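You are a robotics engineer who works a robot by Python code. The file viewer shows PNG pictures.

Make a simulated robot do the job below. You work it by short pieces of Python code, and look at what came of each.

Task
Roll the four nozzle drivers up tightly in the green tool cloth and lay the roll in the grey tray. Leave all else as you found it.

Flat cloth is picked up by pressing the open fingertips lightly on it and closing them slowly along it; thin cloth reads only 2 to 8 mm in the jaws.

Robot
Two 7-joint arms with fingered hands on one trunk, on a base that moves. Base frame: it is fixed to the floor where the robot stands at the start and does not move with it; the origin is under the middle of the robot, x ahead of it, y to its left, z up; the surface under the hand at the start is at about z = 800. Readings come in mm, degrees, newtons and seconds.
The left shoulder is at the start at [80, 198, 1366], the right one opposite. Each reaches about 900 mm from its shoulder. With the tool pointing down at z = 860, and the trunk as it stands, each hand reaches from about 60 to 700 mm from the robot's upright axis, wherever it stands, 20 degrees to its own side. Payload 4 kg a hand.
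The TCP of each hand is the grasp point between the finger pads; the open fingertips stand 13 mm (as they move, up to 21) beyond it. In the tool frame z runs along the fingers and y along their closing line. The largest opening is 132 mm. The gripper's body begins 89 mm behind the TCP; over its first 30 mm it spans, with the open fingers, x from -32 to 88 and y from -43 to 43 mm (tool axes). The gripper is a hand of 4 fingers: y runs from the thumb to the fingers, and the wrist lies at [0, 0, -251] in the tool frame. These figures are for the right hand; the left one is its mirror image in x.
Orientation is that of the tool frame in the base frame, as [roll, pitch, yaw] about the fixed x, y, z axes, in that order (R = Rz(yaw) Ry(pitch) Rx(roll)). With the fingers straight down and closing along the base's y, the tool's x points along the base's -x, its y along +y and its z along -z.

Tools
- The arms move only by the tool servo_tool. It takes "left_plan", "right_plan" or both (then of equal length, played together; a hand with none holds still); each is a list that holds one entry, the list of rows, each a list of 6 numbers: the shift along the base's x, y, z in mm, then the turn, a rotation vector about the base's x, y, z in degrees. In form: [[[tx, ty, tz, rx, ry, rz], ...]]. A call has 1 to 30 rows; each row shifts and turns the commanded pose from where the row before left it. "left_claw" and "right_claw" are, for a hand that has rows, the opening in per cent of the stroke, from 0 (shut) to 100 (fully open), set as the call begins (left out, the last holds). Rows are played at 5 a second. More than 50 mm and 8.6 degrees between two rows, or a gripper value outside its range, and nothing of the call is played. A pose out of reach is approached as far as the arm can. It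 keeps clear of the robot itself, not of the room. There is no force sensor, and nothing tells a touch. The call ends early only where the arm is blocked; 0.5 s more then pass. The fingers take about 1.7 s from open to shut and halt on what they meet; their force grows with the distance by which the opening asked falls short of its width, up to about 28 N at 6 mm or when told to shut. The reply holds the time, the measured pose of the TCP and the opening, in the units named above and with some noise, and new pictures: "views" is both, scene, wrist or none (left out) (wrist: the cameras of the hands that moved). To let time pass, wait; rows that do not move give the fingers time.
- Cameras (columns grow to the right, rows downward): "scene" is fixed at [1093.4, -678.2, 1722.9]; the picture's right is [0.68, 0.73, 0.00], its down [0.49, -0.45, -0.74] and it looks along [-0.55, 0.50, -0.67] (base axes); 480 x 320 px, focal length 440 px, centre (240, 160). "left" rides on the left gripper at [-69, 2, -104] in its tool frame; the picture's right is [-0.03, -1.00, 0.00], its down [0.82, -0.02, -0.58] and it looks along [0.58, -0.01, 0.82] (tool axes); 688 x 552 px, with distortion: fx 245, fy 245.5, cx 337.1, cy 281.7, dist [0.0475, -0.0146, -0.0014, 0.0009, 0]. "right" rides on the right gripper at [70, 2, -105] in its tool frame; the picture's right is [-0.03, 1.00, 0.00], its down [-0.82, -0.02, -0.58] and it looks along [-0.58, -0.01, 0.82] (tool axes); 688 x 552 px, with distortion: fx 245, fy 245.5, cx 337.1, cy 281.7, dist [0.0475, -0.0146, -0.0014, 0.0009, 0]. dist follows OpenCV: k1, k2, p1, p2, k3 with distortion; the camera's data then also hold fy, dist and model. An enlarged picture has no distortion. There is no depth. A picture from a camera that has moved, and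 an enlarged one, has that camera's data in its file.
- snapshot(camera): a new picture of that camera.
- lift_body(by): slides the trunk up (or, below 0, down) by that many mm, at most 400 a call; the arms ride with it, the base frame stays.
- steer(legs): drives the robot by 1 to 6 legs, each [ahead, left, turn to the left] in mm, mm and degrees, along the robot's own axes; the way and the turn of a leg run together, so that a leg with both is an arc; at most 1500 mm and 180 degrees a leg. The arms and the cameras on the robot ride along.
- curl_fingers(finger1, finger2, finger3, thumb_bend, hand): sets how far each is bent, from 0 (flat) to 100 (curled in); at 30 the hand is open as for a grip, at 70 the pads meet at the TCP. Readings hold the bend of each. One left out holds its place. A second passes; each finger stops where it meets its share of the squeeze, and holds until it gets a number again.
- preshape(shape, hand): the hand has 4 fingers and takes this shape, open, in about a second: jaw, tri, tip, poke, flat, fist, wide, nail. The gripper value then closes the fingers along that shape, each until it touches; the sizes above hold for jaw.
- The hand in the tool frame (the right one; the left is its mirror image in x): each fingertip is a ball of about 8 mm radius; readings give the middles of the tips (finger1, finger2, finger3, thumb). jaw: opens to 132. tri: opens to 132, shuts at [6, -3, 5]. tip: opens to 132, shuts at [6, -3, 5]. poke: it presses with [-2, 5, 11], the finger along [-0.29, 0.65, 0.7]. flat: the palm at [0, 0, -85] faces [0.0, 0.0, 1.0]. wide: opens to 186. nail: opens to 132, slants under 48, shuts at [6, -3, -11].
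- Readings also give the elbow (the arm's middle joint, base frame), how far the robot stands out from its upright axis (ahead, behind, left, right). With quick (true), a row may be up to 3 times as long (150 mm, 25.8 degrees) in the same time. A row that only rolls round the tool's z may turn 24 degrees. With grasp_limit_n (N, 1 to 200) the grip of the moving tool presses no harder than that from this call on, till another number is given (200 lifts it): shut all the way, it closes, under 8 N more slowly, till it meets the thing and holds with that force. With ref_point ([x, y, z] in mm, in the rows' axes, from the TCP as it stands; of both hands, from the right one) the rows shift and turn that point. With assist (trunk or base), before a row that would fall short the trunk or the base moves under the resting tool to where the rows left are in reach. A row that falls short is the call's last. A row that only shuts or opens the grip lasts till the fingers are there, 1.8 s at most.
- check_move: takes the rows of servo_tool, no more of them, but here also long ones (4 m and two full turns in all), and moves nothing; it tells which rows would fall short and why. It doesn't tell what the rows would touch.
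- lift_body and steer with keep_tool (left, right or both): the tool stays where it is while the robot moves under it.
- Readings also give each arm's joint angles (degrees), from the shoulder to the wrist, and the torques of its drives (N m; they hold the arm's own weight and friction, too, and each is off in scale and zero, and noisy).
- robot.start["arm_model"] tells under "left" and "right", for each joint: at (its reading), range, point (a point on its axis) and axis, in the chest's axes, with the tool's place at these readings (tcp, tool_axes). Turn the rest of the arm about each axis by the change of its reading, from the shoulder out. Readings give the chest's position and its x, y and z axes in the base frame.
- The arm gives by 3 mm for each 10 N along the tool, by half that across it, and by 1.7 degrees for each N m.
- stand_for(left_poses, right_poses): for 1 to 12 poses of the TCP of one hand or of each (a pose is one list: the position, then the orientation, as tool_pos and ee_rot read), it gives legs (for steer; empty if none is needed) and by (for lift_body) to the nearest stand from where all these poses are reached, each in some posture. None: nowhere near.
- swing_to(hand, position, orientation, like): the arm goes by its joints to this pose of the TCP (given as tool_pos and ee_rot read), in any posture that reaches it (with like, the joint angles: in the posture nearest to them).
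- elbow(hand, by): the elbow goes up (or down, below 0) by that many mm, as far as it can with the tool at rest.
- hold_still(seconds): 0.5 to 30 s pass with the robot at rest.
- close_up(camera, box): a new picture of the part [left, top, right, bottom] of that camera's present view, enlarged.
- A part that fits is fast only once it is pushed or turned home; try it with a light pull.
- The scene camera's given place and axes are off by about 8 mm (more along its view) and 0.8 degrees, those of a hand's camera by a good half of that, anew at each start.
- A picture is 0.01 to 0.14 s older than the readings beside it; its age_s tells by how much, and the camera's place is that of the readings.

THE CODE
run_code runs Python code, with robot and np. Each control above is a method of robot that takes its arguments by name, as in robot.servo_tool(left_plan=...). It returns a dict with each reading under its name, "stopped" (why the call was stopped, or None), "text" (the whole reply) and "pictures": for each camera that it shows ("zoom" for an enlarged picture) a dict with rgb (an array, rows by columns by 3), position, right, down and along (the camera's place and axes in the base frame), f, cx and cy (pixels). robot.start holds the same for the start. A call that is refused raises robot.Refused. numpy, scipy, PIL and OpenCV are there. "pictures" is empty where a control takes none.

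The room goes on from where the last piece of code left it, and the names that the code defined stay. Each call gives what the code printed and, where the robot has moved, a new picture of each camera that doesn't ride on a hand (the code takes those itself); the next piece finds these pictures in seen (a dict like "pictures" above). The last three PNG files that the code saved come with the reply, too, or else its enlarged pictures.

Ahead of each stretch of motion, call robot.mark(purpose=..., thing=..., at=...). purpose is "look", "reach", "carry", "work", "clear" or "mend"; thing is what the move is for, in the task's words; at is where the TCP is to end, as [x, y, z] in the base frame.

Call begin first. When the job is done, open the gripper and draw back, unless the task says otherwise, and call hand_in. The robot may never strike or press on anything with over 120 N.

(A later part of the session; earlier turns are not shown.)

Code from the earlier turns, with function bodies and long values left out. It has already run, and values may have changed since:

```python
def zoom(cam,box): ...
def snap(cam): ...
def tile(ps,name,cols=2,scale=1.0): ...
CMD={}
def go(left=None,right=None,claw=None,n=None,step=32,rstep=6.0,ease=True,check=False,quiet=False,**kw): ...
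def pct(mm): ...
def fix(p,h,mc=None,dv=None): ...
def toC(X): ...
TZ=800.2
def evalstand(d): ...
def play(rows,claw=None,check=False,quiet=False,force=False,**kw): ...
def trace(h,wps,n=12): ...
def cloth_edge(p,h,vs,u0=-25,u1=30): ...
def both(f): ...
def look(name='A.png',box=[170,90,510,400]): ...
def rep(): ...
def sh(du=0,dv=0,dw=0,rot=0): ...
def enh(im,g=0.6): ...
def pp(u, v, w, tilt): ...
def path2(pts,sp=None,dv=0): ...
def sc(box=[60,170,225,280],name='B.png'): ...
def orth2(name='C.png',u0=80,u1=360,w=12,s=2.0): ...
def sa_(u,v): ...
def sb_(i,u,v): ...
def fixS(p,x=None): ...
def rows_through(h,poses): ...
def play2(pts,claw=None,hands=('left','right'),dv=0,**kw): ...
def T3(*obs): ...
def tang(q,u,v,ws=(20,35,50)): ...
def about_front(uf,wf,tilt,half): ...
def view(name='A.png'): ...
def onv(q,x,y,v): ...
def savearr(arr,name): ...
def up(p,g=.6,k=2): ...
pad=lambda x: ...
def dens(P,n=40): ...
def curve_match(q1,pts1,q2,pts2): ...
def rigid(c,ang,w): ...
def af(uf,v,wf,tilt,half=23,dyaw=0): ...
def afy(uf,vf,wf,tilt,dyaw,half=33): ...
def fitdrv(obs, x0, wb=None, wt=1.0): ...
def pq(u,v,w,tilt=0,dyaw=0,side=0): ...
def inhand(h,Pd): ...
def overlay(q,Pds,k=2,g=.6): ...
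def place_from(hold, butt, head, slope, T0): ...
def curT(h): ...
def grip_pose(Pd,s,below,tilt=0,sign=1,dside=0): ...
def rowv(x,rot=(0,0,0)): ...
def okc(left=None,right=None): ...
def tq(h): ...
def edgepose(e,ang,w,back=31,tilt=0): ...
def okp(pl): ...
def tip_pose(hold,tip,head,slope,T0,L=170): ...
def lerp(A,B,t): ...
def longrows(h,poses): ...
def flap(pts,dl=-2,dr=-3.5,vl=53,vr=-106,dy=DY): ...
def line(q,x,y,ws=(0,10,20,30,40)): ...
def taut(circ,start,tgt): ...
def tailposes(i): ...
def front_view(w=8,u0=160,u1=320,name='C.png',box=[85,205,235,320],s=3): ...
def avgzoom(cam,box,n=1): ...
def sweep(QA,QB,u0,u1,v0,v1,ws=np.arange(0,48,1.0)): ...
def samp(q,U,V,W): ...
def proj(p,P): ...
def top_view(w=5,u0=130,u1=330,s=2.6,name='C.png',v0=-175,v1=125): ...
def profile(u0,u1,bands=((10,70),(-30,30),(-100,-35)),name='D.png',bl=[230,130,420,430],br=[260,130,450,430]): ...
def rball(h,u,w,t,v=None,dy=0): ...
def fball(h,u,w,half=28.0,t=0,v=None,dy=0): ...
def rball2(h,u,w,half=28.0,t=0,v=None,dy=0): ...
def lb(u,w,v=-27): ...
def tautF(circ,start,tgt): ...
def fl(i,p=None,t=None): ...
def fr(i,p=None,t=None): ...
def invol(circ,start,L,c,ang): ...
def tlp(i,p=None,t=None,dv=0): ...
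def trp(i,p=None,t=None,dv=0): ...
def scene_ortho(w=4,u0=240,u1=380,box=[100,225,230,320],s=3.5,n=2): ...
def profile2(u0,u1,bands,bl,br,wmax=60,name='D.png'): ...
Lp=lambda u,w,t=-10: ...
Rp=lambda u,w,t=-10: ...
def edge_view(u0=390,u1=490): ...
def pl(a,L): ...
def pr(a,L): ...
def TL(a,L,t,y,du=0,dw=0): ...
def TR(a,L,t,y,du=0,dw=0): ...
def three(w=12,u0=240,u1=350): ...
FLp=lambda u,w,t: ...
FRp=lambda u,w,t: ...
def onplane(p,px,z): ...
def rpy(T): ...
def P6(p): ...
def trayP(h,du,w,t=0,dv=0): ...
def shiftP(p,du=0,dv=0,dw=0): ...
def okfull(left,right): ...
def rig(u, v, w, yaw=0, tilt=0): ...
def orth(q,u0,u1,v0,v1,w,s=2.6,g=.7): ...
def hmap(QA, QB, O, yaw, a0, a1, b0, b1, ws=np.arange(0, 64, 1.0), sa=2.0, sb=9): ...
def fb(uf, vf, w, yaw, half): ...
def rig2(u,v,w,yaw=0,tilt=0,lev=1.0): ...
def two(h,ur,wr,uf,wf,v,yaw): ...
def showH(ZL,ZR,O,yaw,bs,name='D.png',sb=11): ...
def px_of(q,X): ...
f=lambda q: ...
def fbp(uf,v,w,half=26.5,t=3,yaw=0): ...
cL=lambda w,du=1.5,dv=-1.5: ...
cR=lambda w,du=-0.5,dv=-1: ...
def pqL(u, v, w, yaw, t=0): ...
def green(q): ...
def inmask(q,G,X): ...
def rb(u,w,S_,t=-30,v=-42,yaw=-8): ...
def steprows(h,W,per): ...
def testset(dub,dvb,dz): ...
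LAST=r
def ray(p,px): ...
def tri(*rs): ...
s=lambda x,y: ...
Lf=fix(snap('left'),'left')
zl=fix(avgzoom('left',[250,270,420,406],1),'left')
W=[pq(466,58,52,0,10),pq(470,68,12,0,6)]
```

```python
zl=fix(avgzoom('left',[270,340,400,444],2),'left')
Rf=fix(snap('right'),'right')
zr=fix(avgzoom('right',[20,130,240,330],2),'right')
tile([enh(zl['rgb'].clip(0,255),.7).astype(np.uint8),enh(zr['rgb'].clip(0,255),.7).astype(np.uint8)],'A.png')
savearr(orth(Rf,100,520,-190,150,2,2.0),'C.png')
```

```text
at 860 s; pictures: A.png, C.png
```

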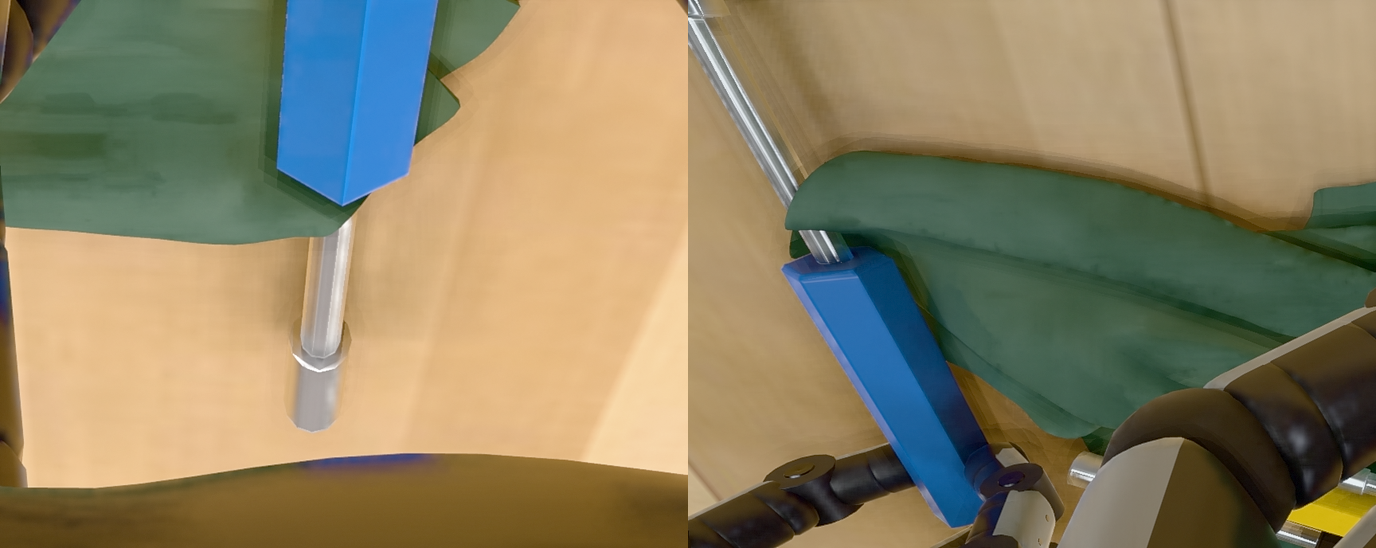

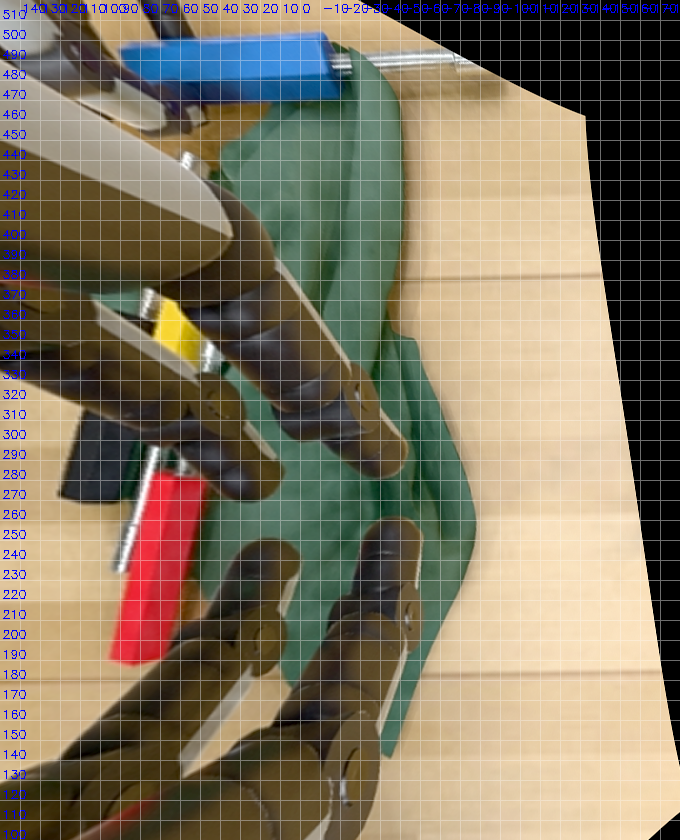

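```python
print('blue front',tri(ray(zl,(333,205)),ray(zr,(828-688,260))), 'shoulder',np.round(toC(onplane(zl,(321,350),TZ+9)),1))
cur=CMD['left']
print(np.round(toC(cur[0]),1))
print(okc(left=[pq(474,30,9,0,3),pq(500,30,90,0,3)],right=[pq(345,-15,50,0,0),pq(345,-15,6,0,0)]))
print(okc(left=[pq(474,30,9,0,3),pq(515,30,60,0,3)]))
```

```text
blue front (array([473.8, -25.3,  18. ]), 1.6) shoulder [480.  -85.6   9. ]
[470.   68.   17.2]
left hand would fall short: row 2 (row 2: the arm is stretched; short by 9.0 mm and 1.0 degrees; another posture of the arm reache
left hand would fall short: row 2, 3, 4, 5 (row 2: the arm is stretched; short by 10.0 mm and 1.0 degrees; the last pose is in rea
at 860 s; pictures: scene
```

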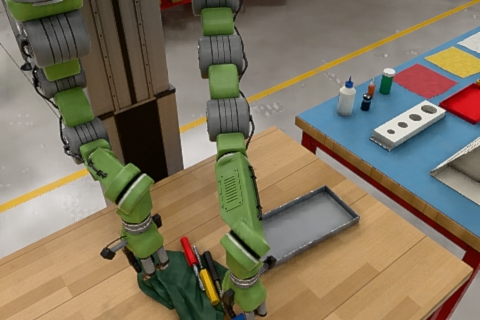

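```python
r=go(left=[pq(464,114,12,0,5)],right=[pq(375,-22,48,0,0)],n=6,quiet=True)
r=play({'left':[sh()]*4},claw={'left':pct(30)},quiet=True)
a,b=view('A.png')
z=sc([130,205,320,320])
rep()
```

```text
left tcp [462.7 113.4  16.3] cmd [464.  114.   17.2] open 28.6 tips [[442.0, 93.0, 11.0], [438.0, 130.0, 11.0], [484.0, 134.0, 11.0], [487.0, 97.0, 11.0]] tq [17.46, 13.02, 5.8]
right tcp [371.7 -21.5  54. ] cmd [375.  -22.   53.2] open 9.9 tips [[358.0, -39.0, 49.0], [358.0, -4.0, 48.0], [385.0, -40.0, 49.0], [385.0, -3.0, 49.0]] tq [9.39, 11.61, 5.05]
at 863 s; pictures: scene, A.png, B.png
```

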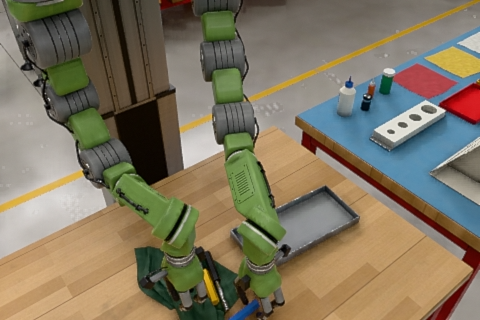

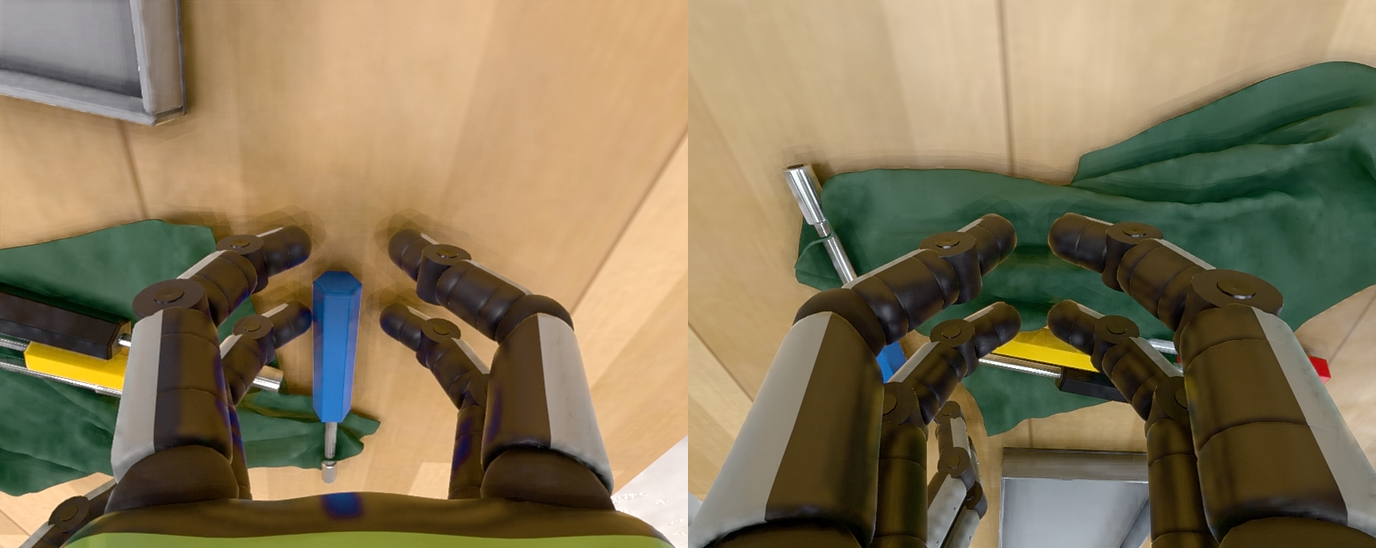

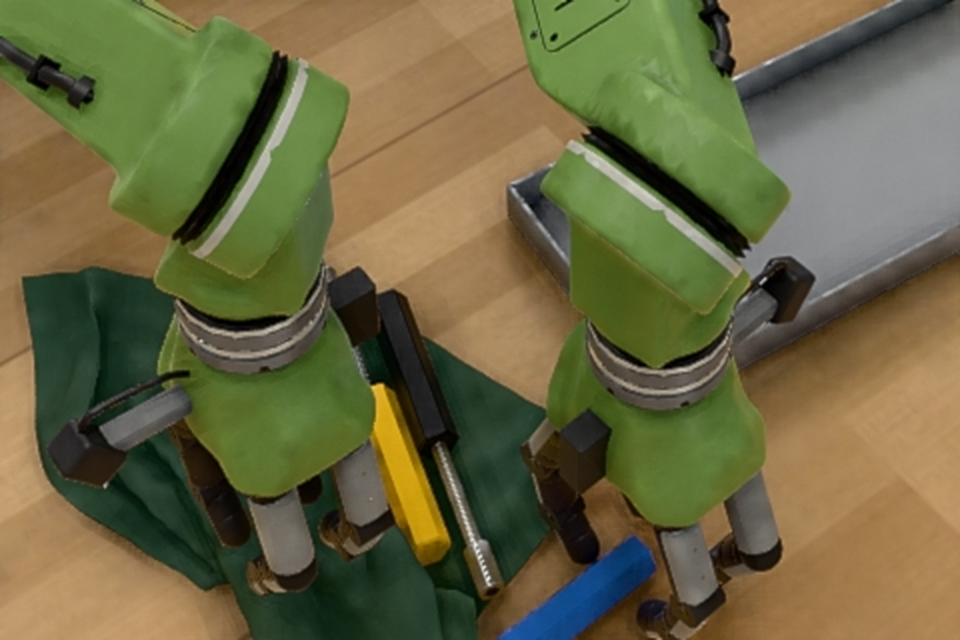

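```python
zl=fix(avgzoom('left',[260,240,420,440],2),'left')
zr=fix(avgzoom('right',[165,150,285,270],2),'right')
tile([enh(zl['rgb'].clip(0,255),.7).astype(np.uint8),enh(zr['rgb'].clip(0,255),.7).astype(np.uint8)],'A.png')
Rf=fix(snap('right'),'right');Lf=fix(snap('left'),'left')
savearr(np.vstack([orth(Lf,400,510,-100,150,11,3.5),orth(Rf,400,510,-100,150,8,3.5)]),'C.png')
```

```text
at 863 s; pictures: A.png, C.png
```

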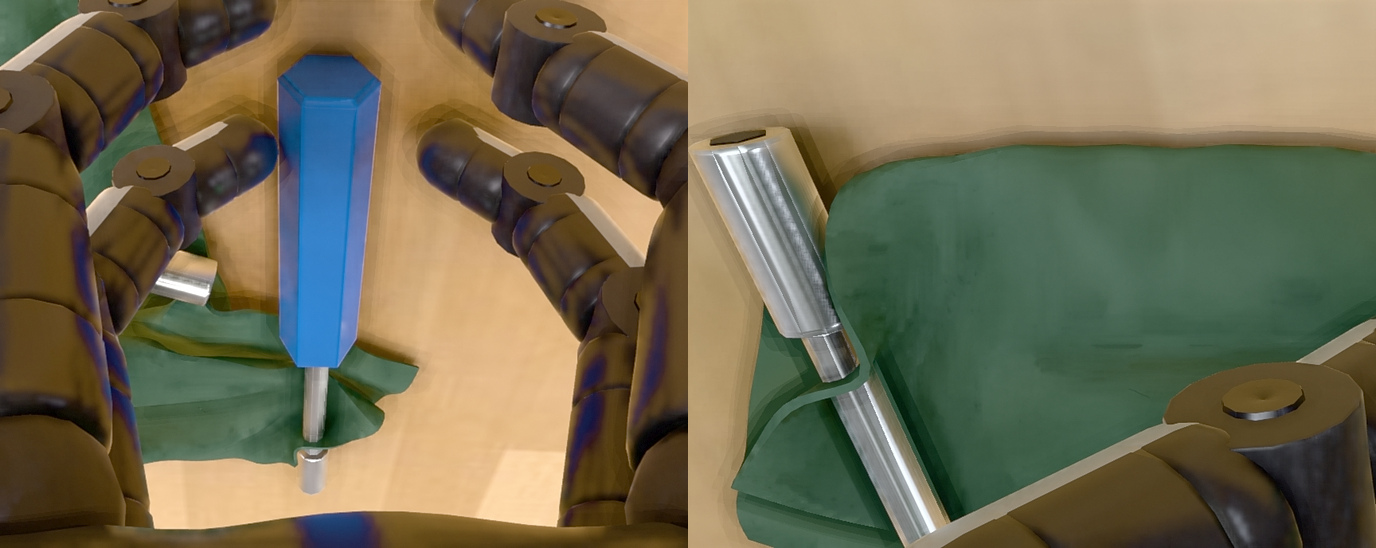

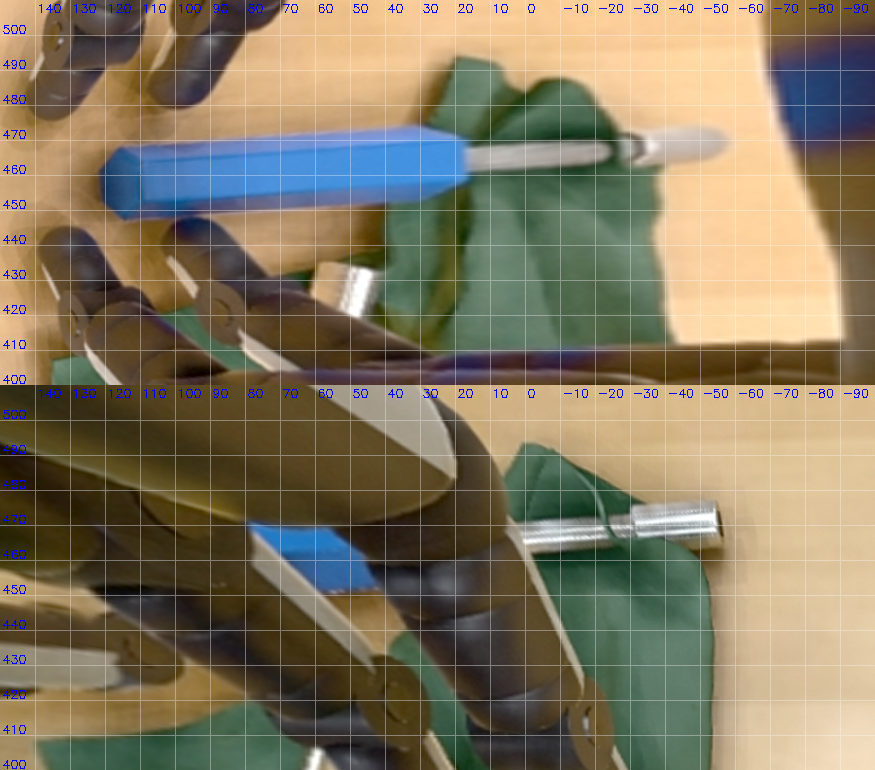

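```python
gl=pq(460.3,86,9.3,0,3.2)
robot.mark(purpose='mend',thing='blue nozzle driver caught in the cloth',at=[float(x) for x in gl[0]])
r=go(left=[pq(461,100,11.5,0,4),gl],right=[pq(396,-22,30,0,0),pq(398,-22,6.5,0,0)],n=6,quiet=True)
r=play({'left':[sh()]*5},claw={'left':0},quiet=True,grasp_limit_n=20)
a,b=view('A.png')
rep()
```

```text
left tcp [458.5  85.2  16.6] cmd [460.3  86.   14.5] open 15.9 tips [[445.0, 66.0, 12.0], [441.0, 102.0, 12.0], [472.0, 104.0, 12.0], [476.0, 68.0, 12.0]] tq [17.71, 12.62, 5.75]
right tcp [397.5 -21.1  15.8] cmd [398.  -22.   11.7] open 9.9 tips [[384.0, -39.0, 11.0], [384.0, -3.0, 11.0], [411.0, -40.0, 10.0], [411.0, -2.0, 11.0]] tq [8.17, 8.78, 3.46]
at 867 s; pictures: scene, A.png
```

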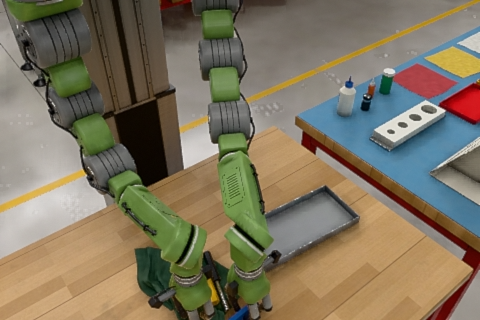

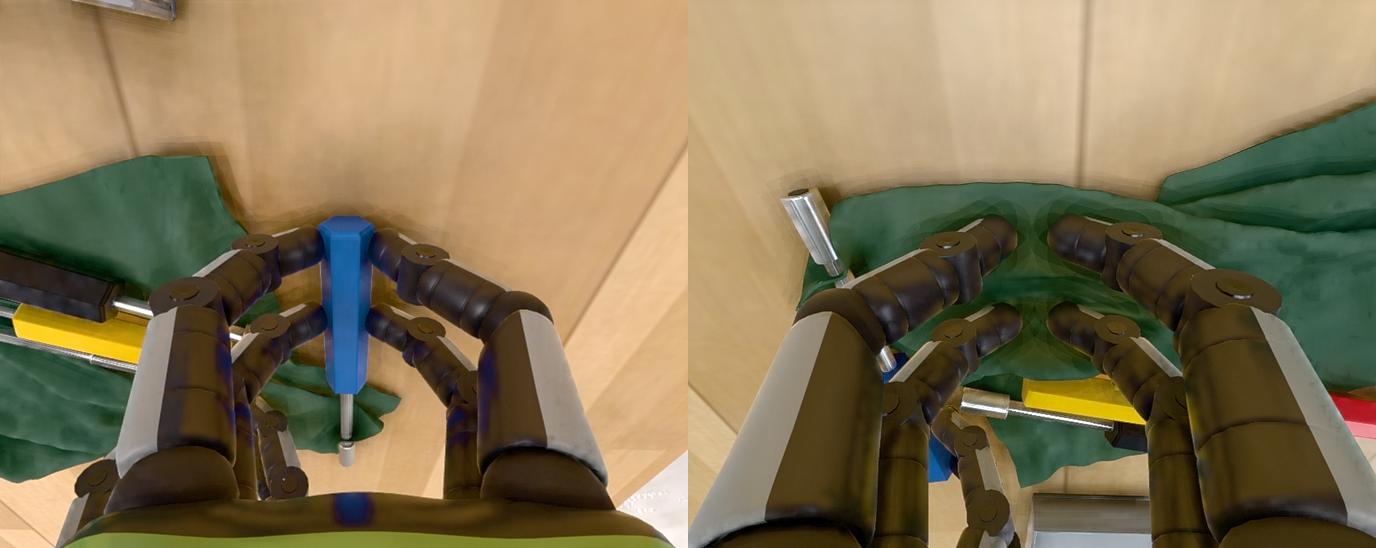

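```python
r=go(left=[pq(470,102,22,0,3),pq(484,128,36,0,3)],n=8,quiet=True,ease=False)
print(LAST['left_joint torques'])
a,b=view('A.png')
rep()
```

```text
[-1.16, 18.61, 12.68, 5.51, 0.06, -0.01, 0.02]
left tcp [481.9 128.1  42.2] cmd [484.  128.   41.2] open 0.0 tips [[474.0, 146.0, 36.0], [476.0, 110.0, 37.0], [491.0, 110.0, 37.0], [486.0, 146.0, 37.0]] tq [18.61, 12.68, 5.51]
right tcp [397.3 -21.1  15.8] cmd [398.  -22.   11.7] open 10.3 tips [[384.0, -38.0, 11.0], [384.0, -3.0, 11.0], [411.0, -40.0, 10.0], [411.0, -3.0, 11.0]] tq [7.74, 9.0, 3.96]
at 869 s; pictures: scene, A.png
```

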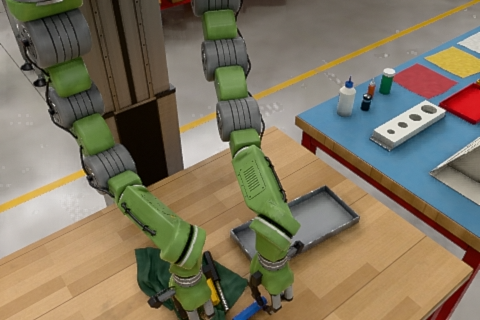

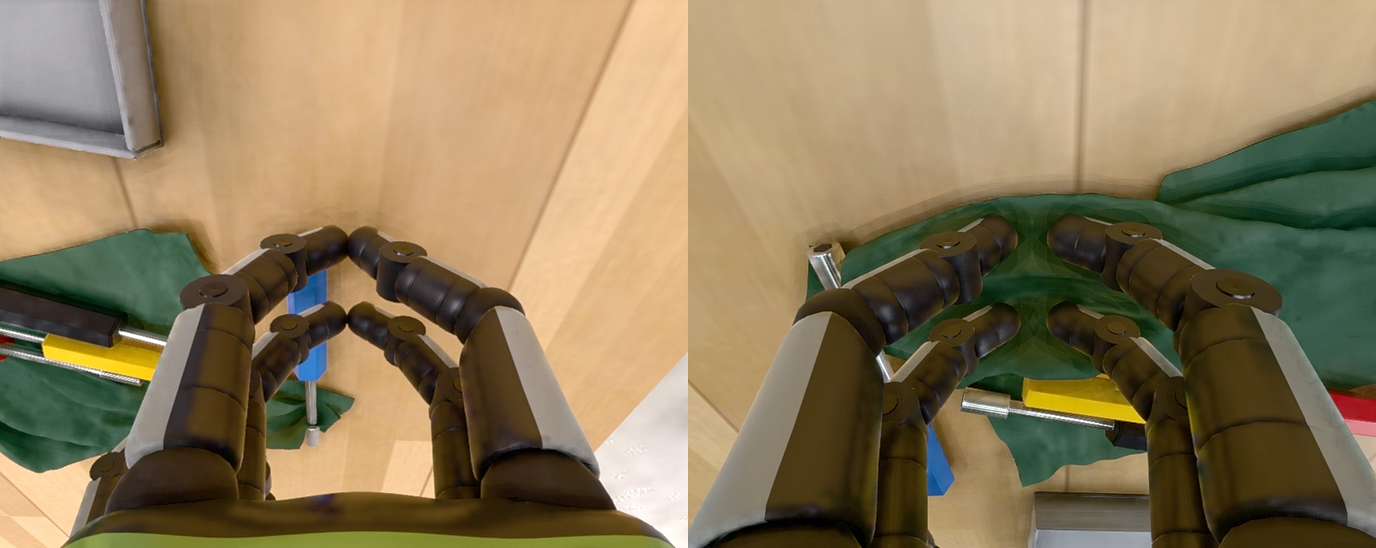

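```python
zl=fix(avgzoom('left',[240,240,400,420],2),'left')
zr=fix(avgzoom('right',[165,200,305,440],2),'right')
tile([enh(zl['rgb'].clip(0,255),.7).astype(np.uint8),enh(zr['rgb'].clip(0,255),.7).astype(np.uint8)],'A.png')
Rf=fix(snap('right'),'right');Lf=fix(snap('left'),'left');S=fixS(avgzoom('scene',[200,270,300,320],2))
savearr(np.vstack([orth(Lf,400,510,-70,180,10,3.5),orth(S,400,510,-70,180,10,3.5)]),'C.png')
```

```text
at 869 s; pictures: A.png, C.png
```

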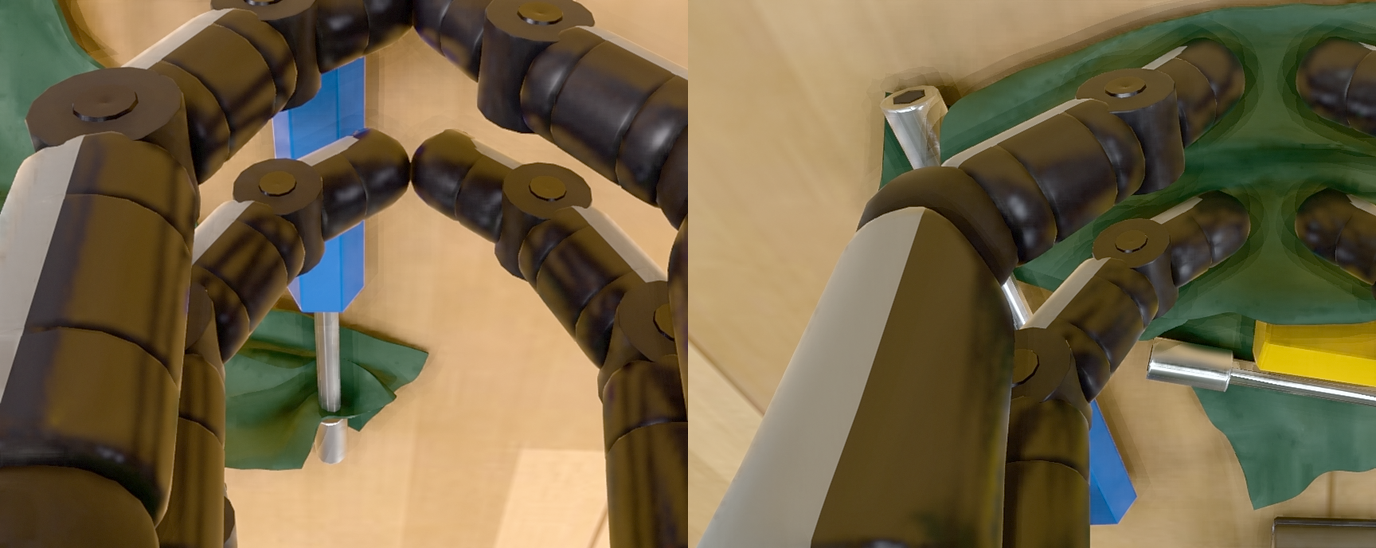

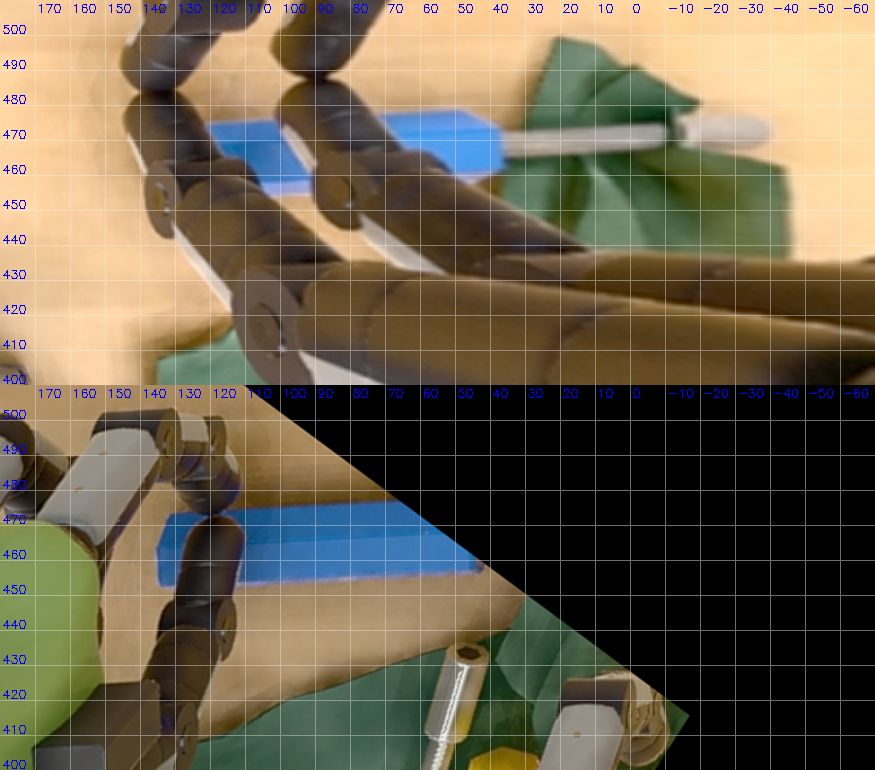

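```python
gl=pq(468,90,6.5,0,3.2)
robot.mark(purpose='mend',thing='blue nozzle driver caught in the cloth',at=[float(x) for x in gl[0]])
r=go(left=[pq(472,100,40,0,3.2),pq(468,90,28,0,3.2)],claw={'left':pct(31)},n=5,quiet=True)
r=go(left=[gl],n=3,quiet=True)
rep()
r=play({'left':[sh()]*5},claw={'left':0},quiet=True,grasp_limit_n=26)
a,b=view('A.png')
rep()
```

```text
left tcp [467.2  91.2  14.1] cmd [468.   90.   11.7] open 30.4 tips [[443.0, 108.0, 9.0], [445.0, 72.0, 9.0], [491.0, 75.0, 9.0], [489.0, 111.0, 8.0]] tq [16.89, 10.72, 4.05]
right tcp [396.9 -19.7  15.9] cmd [398.  -22.   11.7] open 9.1 tips [[384.0, -37.0, 11.0], [384.0, -2.0, 11.0], [410.0, -38.0, 11.0], [410.0, -2.0, 10.0]] tq [8.76, 8.33, 3.08]
left tcp [466.   88.2  12.7] cmd [468.   90.   11.7] open 17.9 tips [[452.0, 69.0, 8.0], [449.0, 105.0, 8.0], [482.0, 71.0, 8.0], [479.0, 107.0, 9.0]] tq [16.45, 11.66, 4.68]
right tcp [397.3 -19.8  15.6] cmd [398.  -22.   11.7] open 10.6 tips [[384.0, -37.0, 11.0], [384.0, -2.0, 11.0], [410.0, -38.0, 11.0], [410.0, -2.0, 11.0]] tq [7.94, 8.62, 3.43]
at 874 s; pictures: scene, A.png
```

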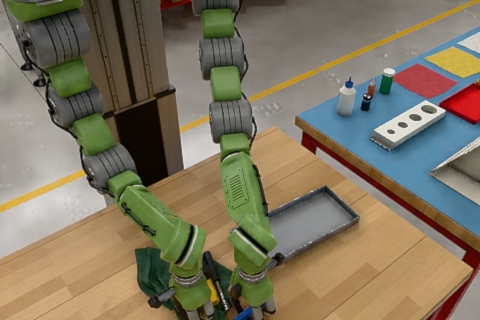

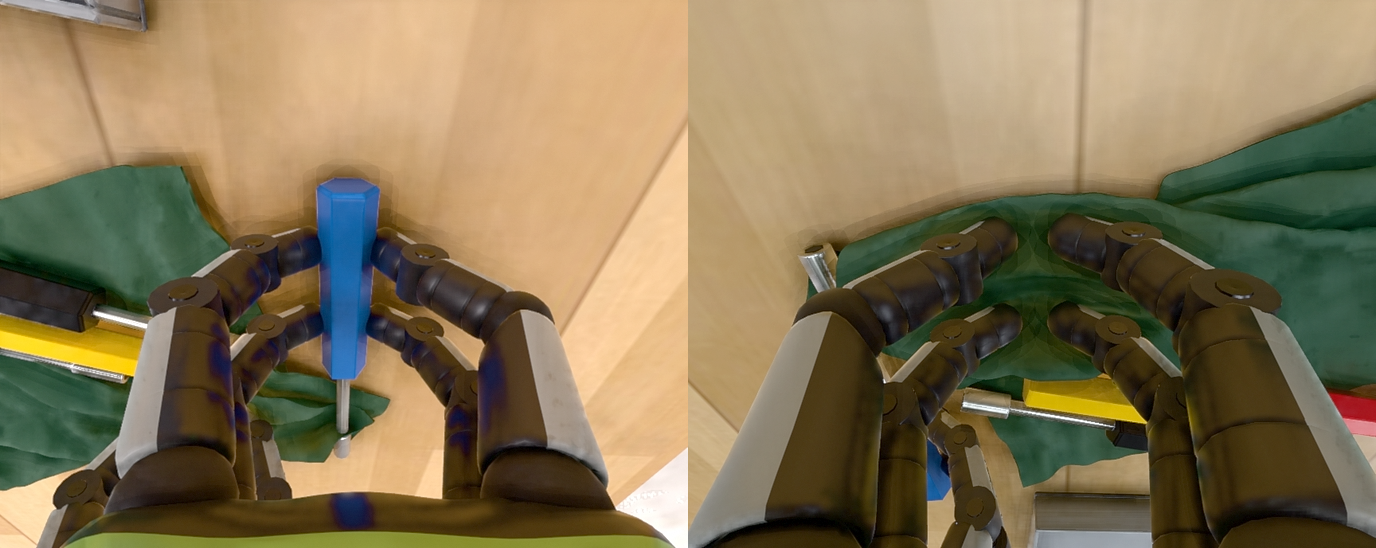

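```python
r=go(left=[pq(472,100,11,0,3),pq(488,130,12,0,3)],n=8,quiet=True,ease=False)
print(LAST['left_joint torques'])
zl=fix(avgzoom('left',[250,300,420,440],1),'left')
a=zoom('right',[150,50,530,470])
tile([enh(zl['rgb'].clip(0,255),.7).astype(np.uint8),enh(a['rgb'],.75).astype(np.uint8)],'A.png')
rep()
```

```text
[-1.07, 19.99, 12.66, 5.47, -0.1, 0.09, 0.0]
left tcp [485.3 129.2  18.6] cmd [488.  130.   17.2] open 7.6 tips [[478.0, 111.0, 16.0], [478.0, 146.0, 15.0], [492.0, 112.0, 16.0], [492.0, 148.0, 15.0]] tq [19.99, 12.66, 5.47]
right tcp [397.3 -19.7  15.8] cmd [398.  -22.   11.7] open 9.8 tips [[384.0, -38.0, 11.0], [384.0, -2.0, 11.0], [410.0, -38.0, 11.0], [410.0, -2.0, 11.0]] tq [7.88, 8.34, 3.01]
at 876 s; pictures: scene, A.png
```

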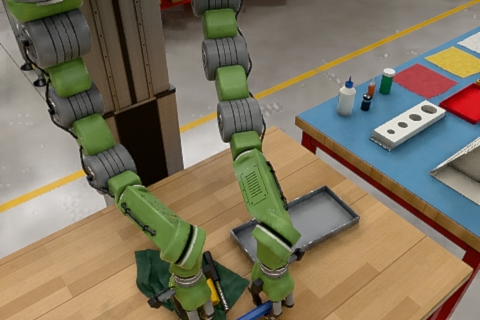

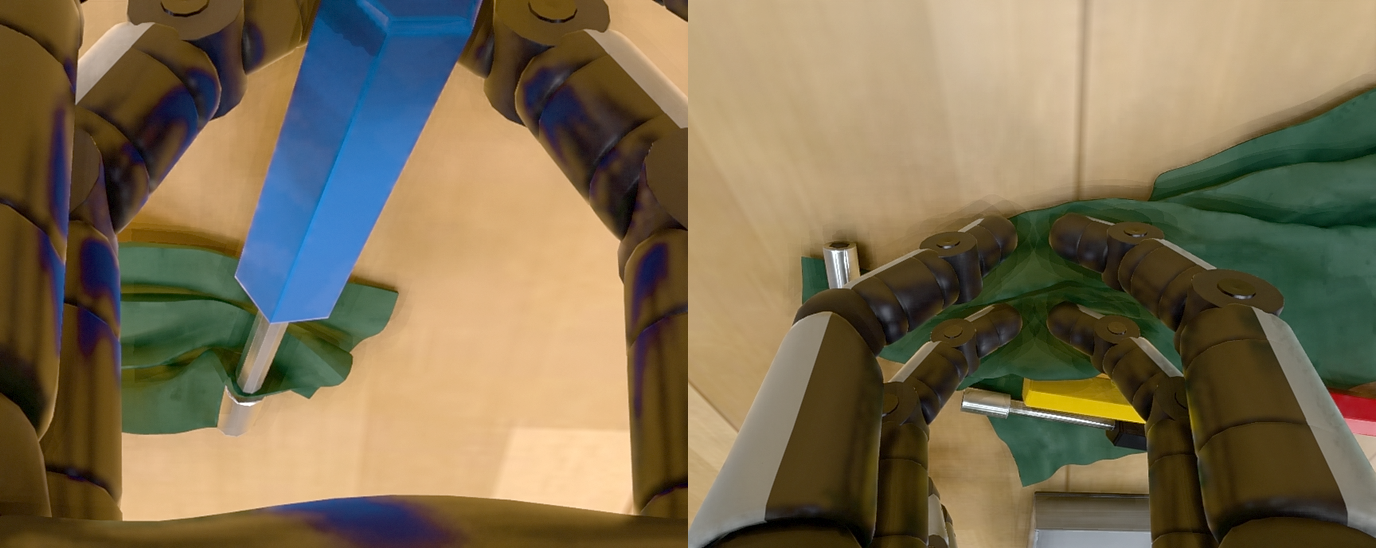

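```python
a,b=view('A.png')
z=sc([180,255,310,320])
Lf=fix(snap('left'),'left');savearr(orth(Lf,380,520,-70,200,8,3.2),'C.png')
```

```text
at 876 s; pictures: A.png, B.png, C.png
```

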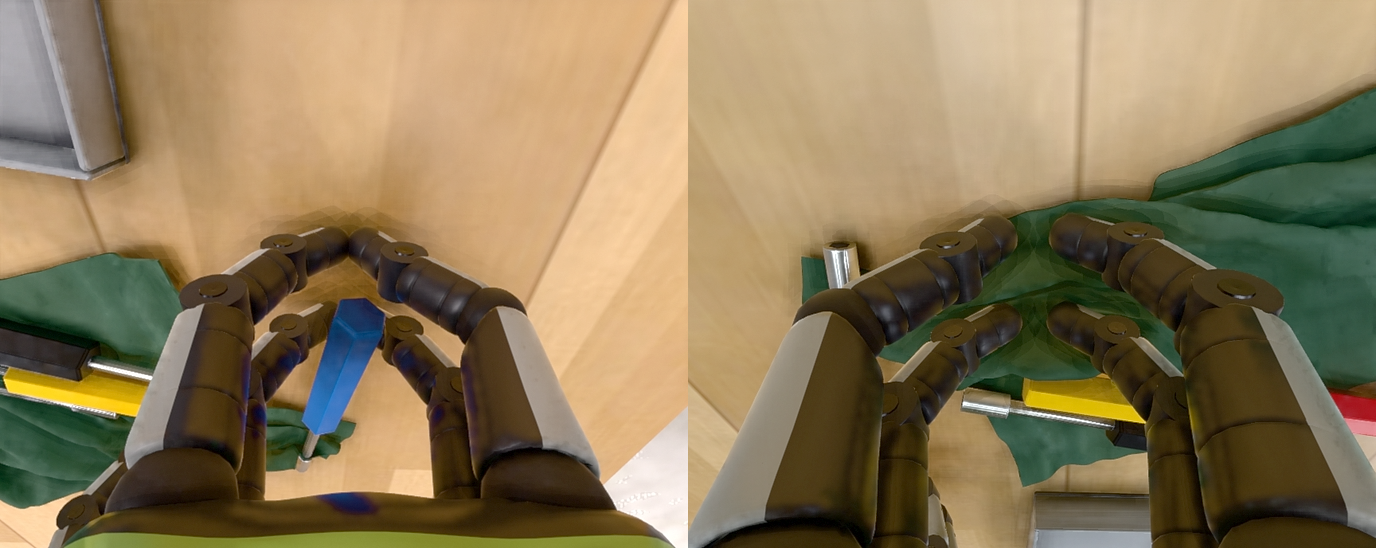

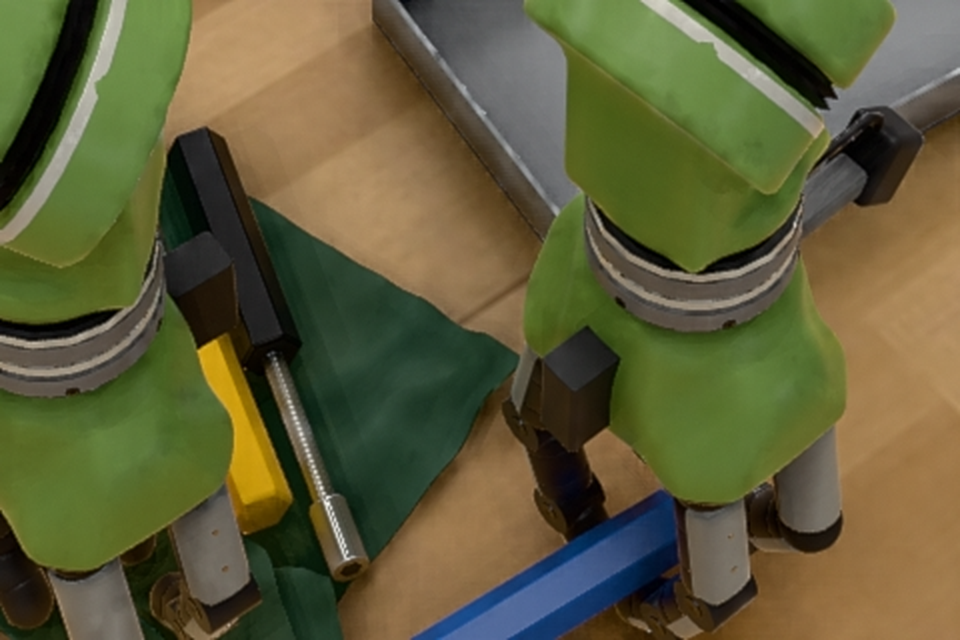

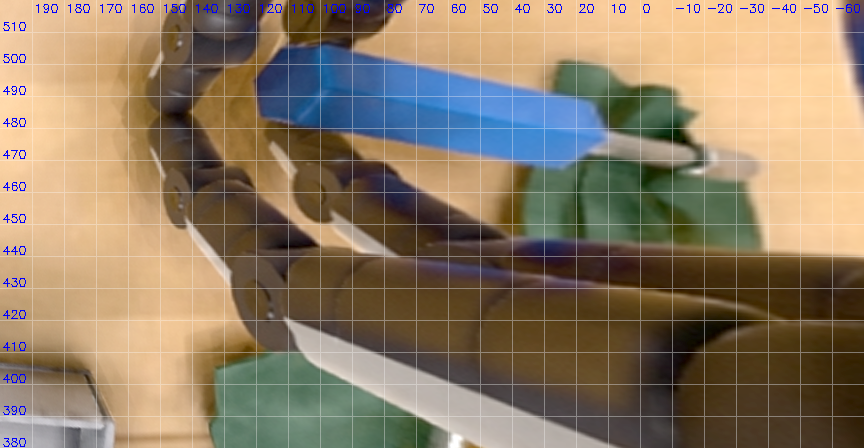

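```python
r=go(left=[pq(470,130,11,0,3),pq(455,128,9,0,5)],right=[pq(400,-24,26,0,0),pq(430,-30,30,0,0)],claw={'right':pct(4)},n=6,quiet=True)
r=play({'left':[sh()]*4},claw={'left':pct(31)},quiet=True)
a,b=view('A.png')
Lf=fix(snap('left'),'left');Rf=fix(snap('right'),'right');savearr(np.vstack([orth(Lf,400,510,-70,180,10,3.5),orth(Rf,400,510,-70,180,4,3.5)]),'C.png')
rep()
```

```text
left tcp [453.7 126.9  15.9] cmd [455.  128.   14.2] open 32.0 tips [[432.0, 106.0, 11.0], [428.0, 143.0, 11.0], [475.0, 147.0, 11.0], [479.0, 111.0, 11.0]] tq [16.53, 12.6, 5.38]
right tcp [429.5 -27.4  34.8] cmd [430.  -30.   35.2] open 3.3 tips [[420.0, -46.0, 30.0], [419.0, -10.0, 29.0], [440.0, -45.0, 29.0], [439.0, -9.0, 29.0]] tq [13.01, 12.26, 5.27]
at 879 s; pictures: scene, A.png, C.png
```

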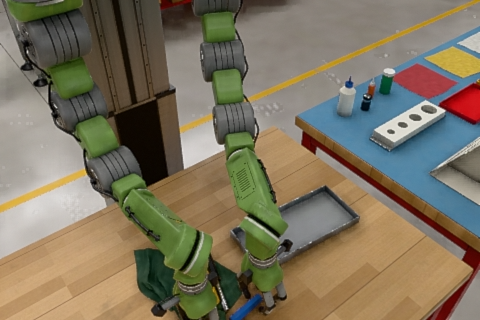

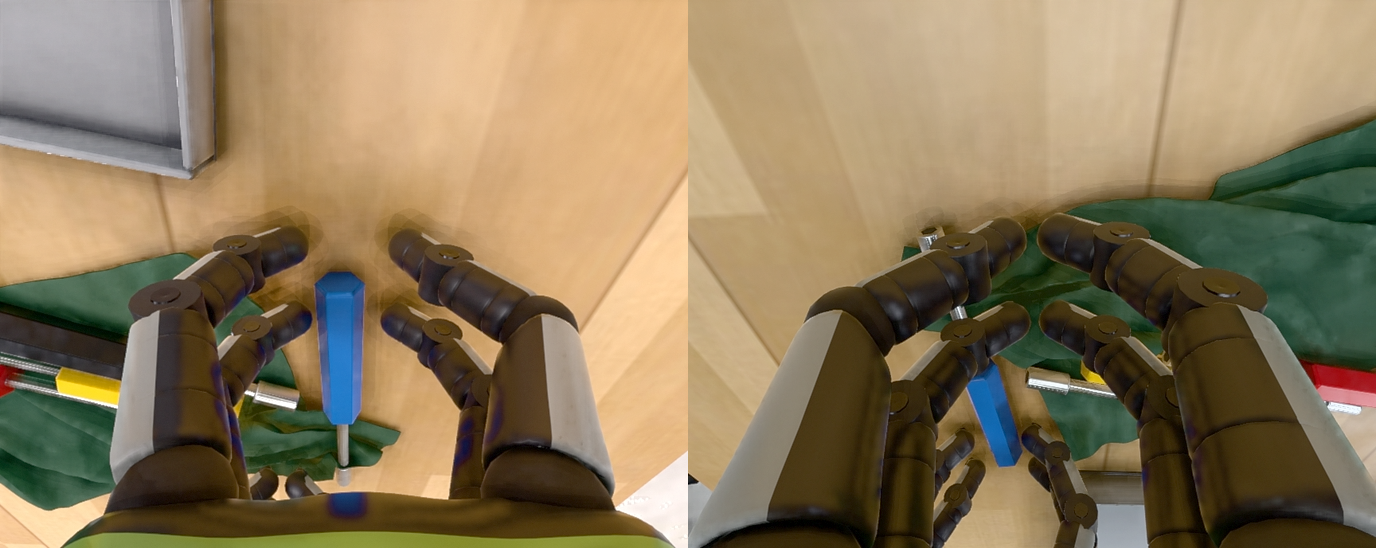

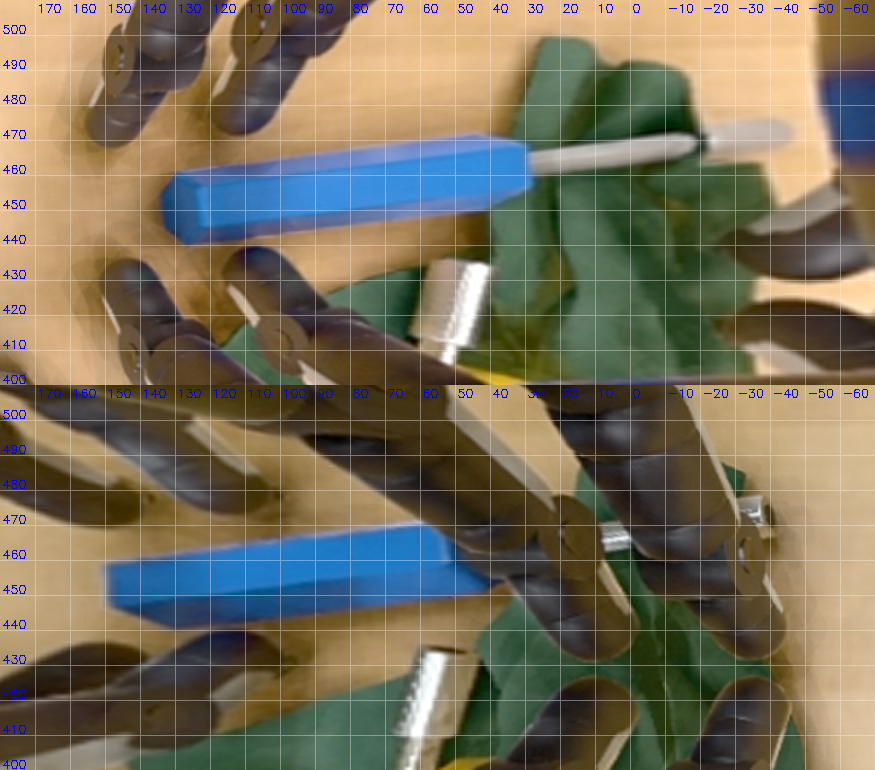

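```python
gl=pq(455.3,100,8.0,0,6.7)
robot.mark(purpose='mend',thing='blue nozzle driver caught in the cloth',at=[float(x) for x in gl[0]])
r=go(left=[gl],right=[pq(428,-21,24,0,0),pq(428,-21,3.5,0,0)],n=5,quiet=True)
rep()
r=play({'left':[sh()]*5},claw={'left':pct(12)},quiet=True,grasp_limit_n=16)
a,b=view('A.png')
rep()
```

```text
left tcp [454.   98.2  14.9] cmd [455.3 100.   13.2] open 32.0 tips [[434.0, 77.0, 10.0], [428.0, 113.0, 10.0], [475.0, 119.0, 10.0], [480.0, 83.0, 10.0]] tq [17.18, 12.55, 5.46]
right tcp [425.8 -18.8  14.1] cmd [428.  -21.    8.7] open 5.0 tips [[416.0, -37.0, 9.0], [415.0, -1.0, 10.0], [434.0, -1.0, 10.0], [436.0, -36.0, 9.0]] tq [5.91, 6.22, 1.77]
left tcp [453.5  98.3  14.6] cmd [455.3 100.   13.2] open 19.4 tips [[440.0, 79.0, 11.0], [436.0, 115.0, 11.0], [472.0, 83.0, 11.0], [467.0, 118.0, 9.0]] tq [17.86, 12.48, 5.67]
right tcp [426.8 -18.5  14.1] cmd [428.  -21.    8.7] open 3.8 tips [[417.0, -37.0, 9.0], [416.0, -0.0, 10.0], [437.0, -37.0, 9.0], [435.0, -0.0, 9.0]] tq [6.17, 5.02, 1.39]
at 883 s; pictures: scene, A.png
```

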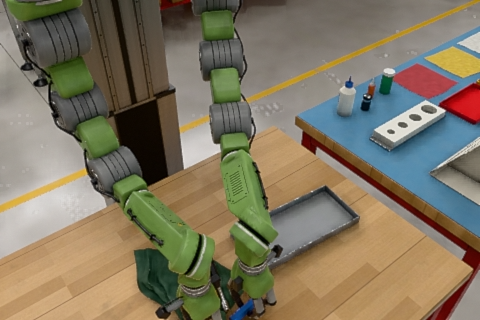

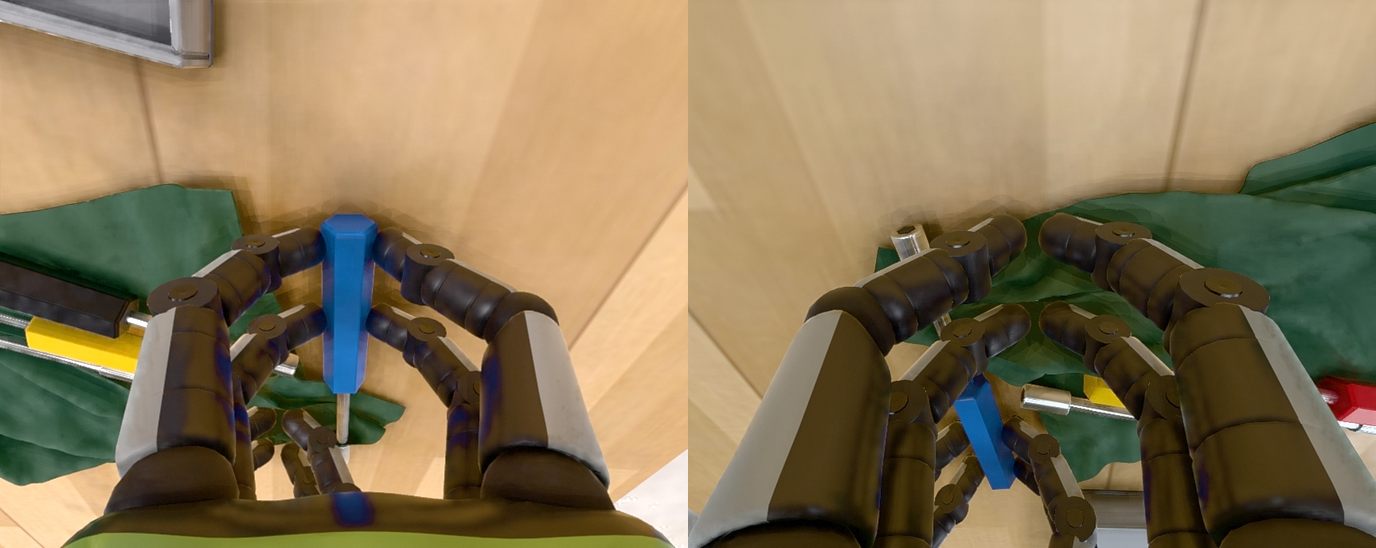

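```python
r=play({'left':[sh(0,8,0.2)]*7},quiet=True)
print(LAST['left_joint torques'],LAST['left_opening'])
zl=fix(avgzoom('left',[230,200,470,480],1),'left')
a=zoom('right',[150,50,530,470])
tile([enh(zl['rgb'].clip(0,255),.7).astype(np.uint8),enh(a['rgb'],.75).astype(np.uint8)],'A.png')
rep()
```

```text
[1.66, 15.84, 12.98, 5.88, -0.88, -0.39, 0.07] 18.9
left tcp [454.  152.7  17.2] cmd [455.3 156.   14.6] open 18.9 tips [[440.0, 134.0, 14.0], [436.0, 169.0, 13.0], [471.0, 137.0, 14.0], [468.0, 173.0, 12.0]] tq [15.84, 12.98, 5.88]
right tcp [427.7 -18.   15.6] cmd [428.  -21.    8.7] open 4.2 tips [[419.0, -36.0, 10.0], [417.0, 0.0, 11.0], [438.0, -36.0, 11.0], [438.0, -0.0, 11.0]] tq [5.34, 5.94, 1.91]
at 885 s; pictures: scene, A.png
```

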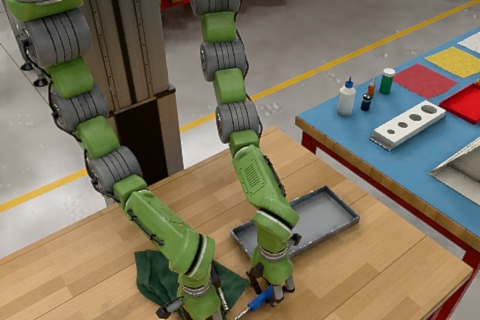

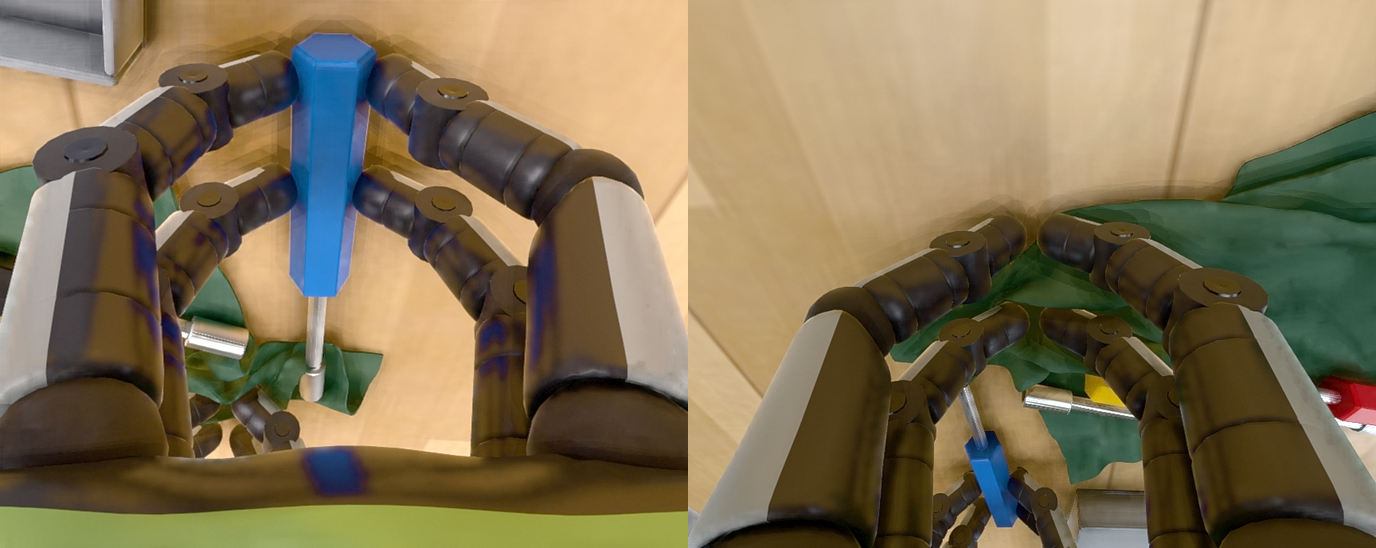

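```python
for i in range(3):
    r=play({'left':[sh(1,5,0.2)]*2},quiet=True)
    print(LAST['left_joint torques'],LAST['left_opening'])
    if abs(LAST['left_joint torques'][4])<0.35 or abs(LAST['left_joint torques'][4])>3: break
zl=fix(avgzoom('left',[230,200,470,480],1),'left')
a=zoom('right',[150,50,530,470])
tile([enh(zl['rgb'].clip(0,255),.7).astype(np.uint8),enh(a['rgb'],.75).astype(np.uint8)],'A.png')
rep()
```

```text
[-0.72, 15.85, 12.57, 5.76, -0.01, 0.06, -0.06] 19.1
left tcp [456.5 167.1  16.9] cmd [457.3 166.   15. ] open 19.1 tips [[443.0, 148.0, 13.0], [439.0, 183.0, 13.0], [474.0, 152.0, 14.0], [470.0, 187.0, 12.0]] tq [15.85, 12.57, 5.76]
right tcp [427.6 -16.2  16.3] cmd [428.  -21.    8.7] open 3.3 tips [[417.0, -35.0, 11.0], [417.0, 2.0, 12.0], [438.0, -34.0, 12.0], [438.0, 2.0, 10.0]] tq [4.92, 5.13, 1.07]
at 887 s; pictures: scene, A.png
```

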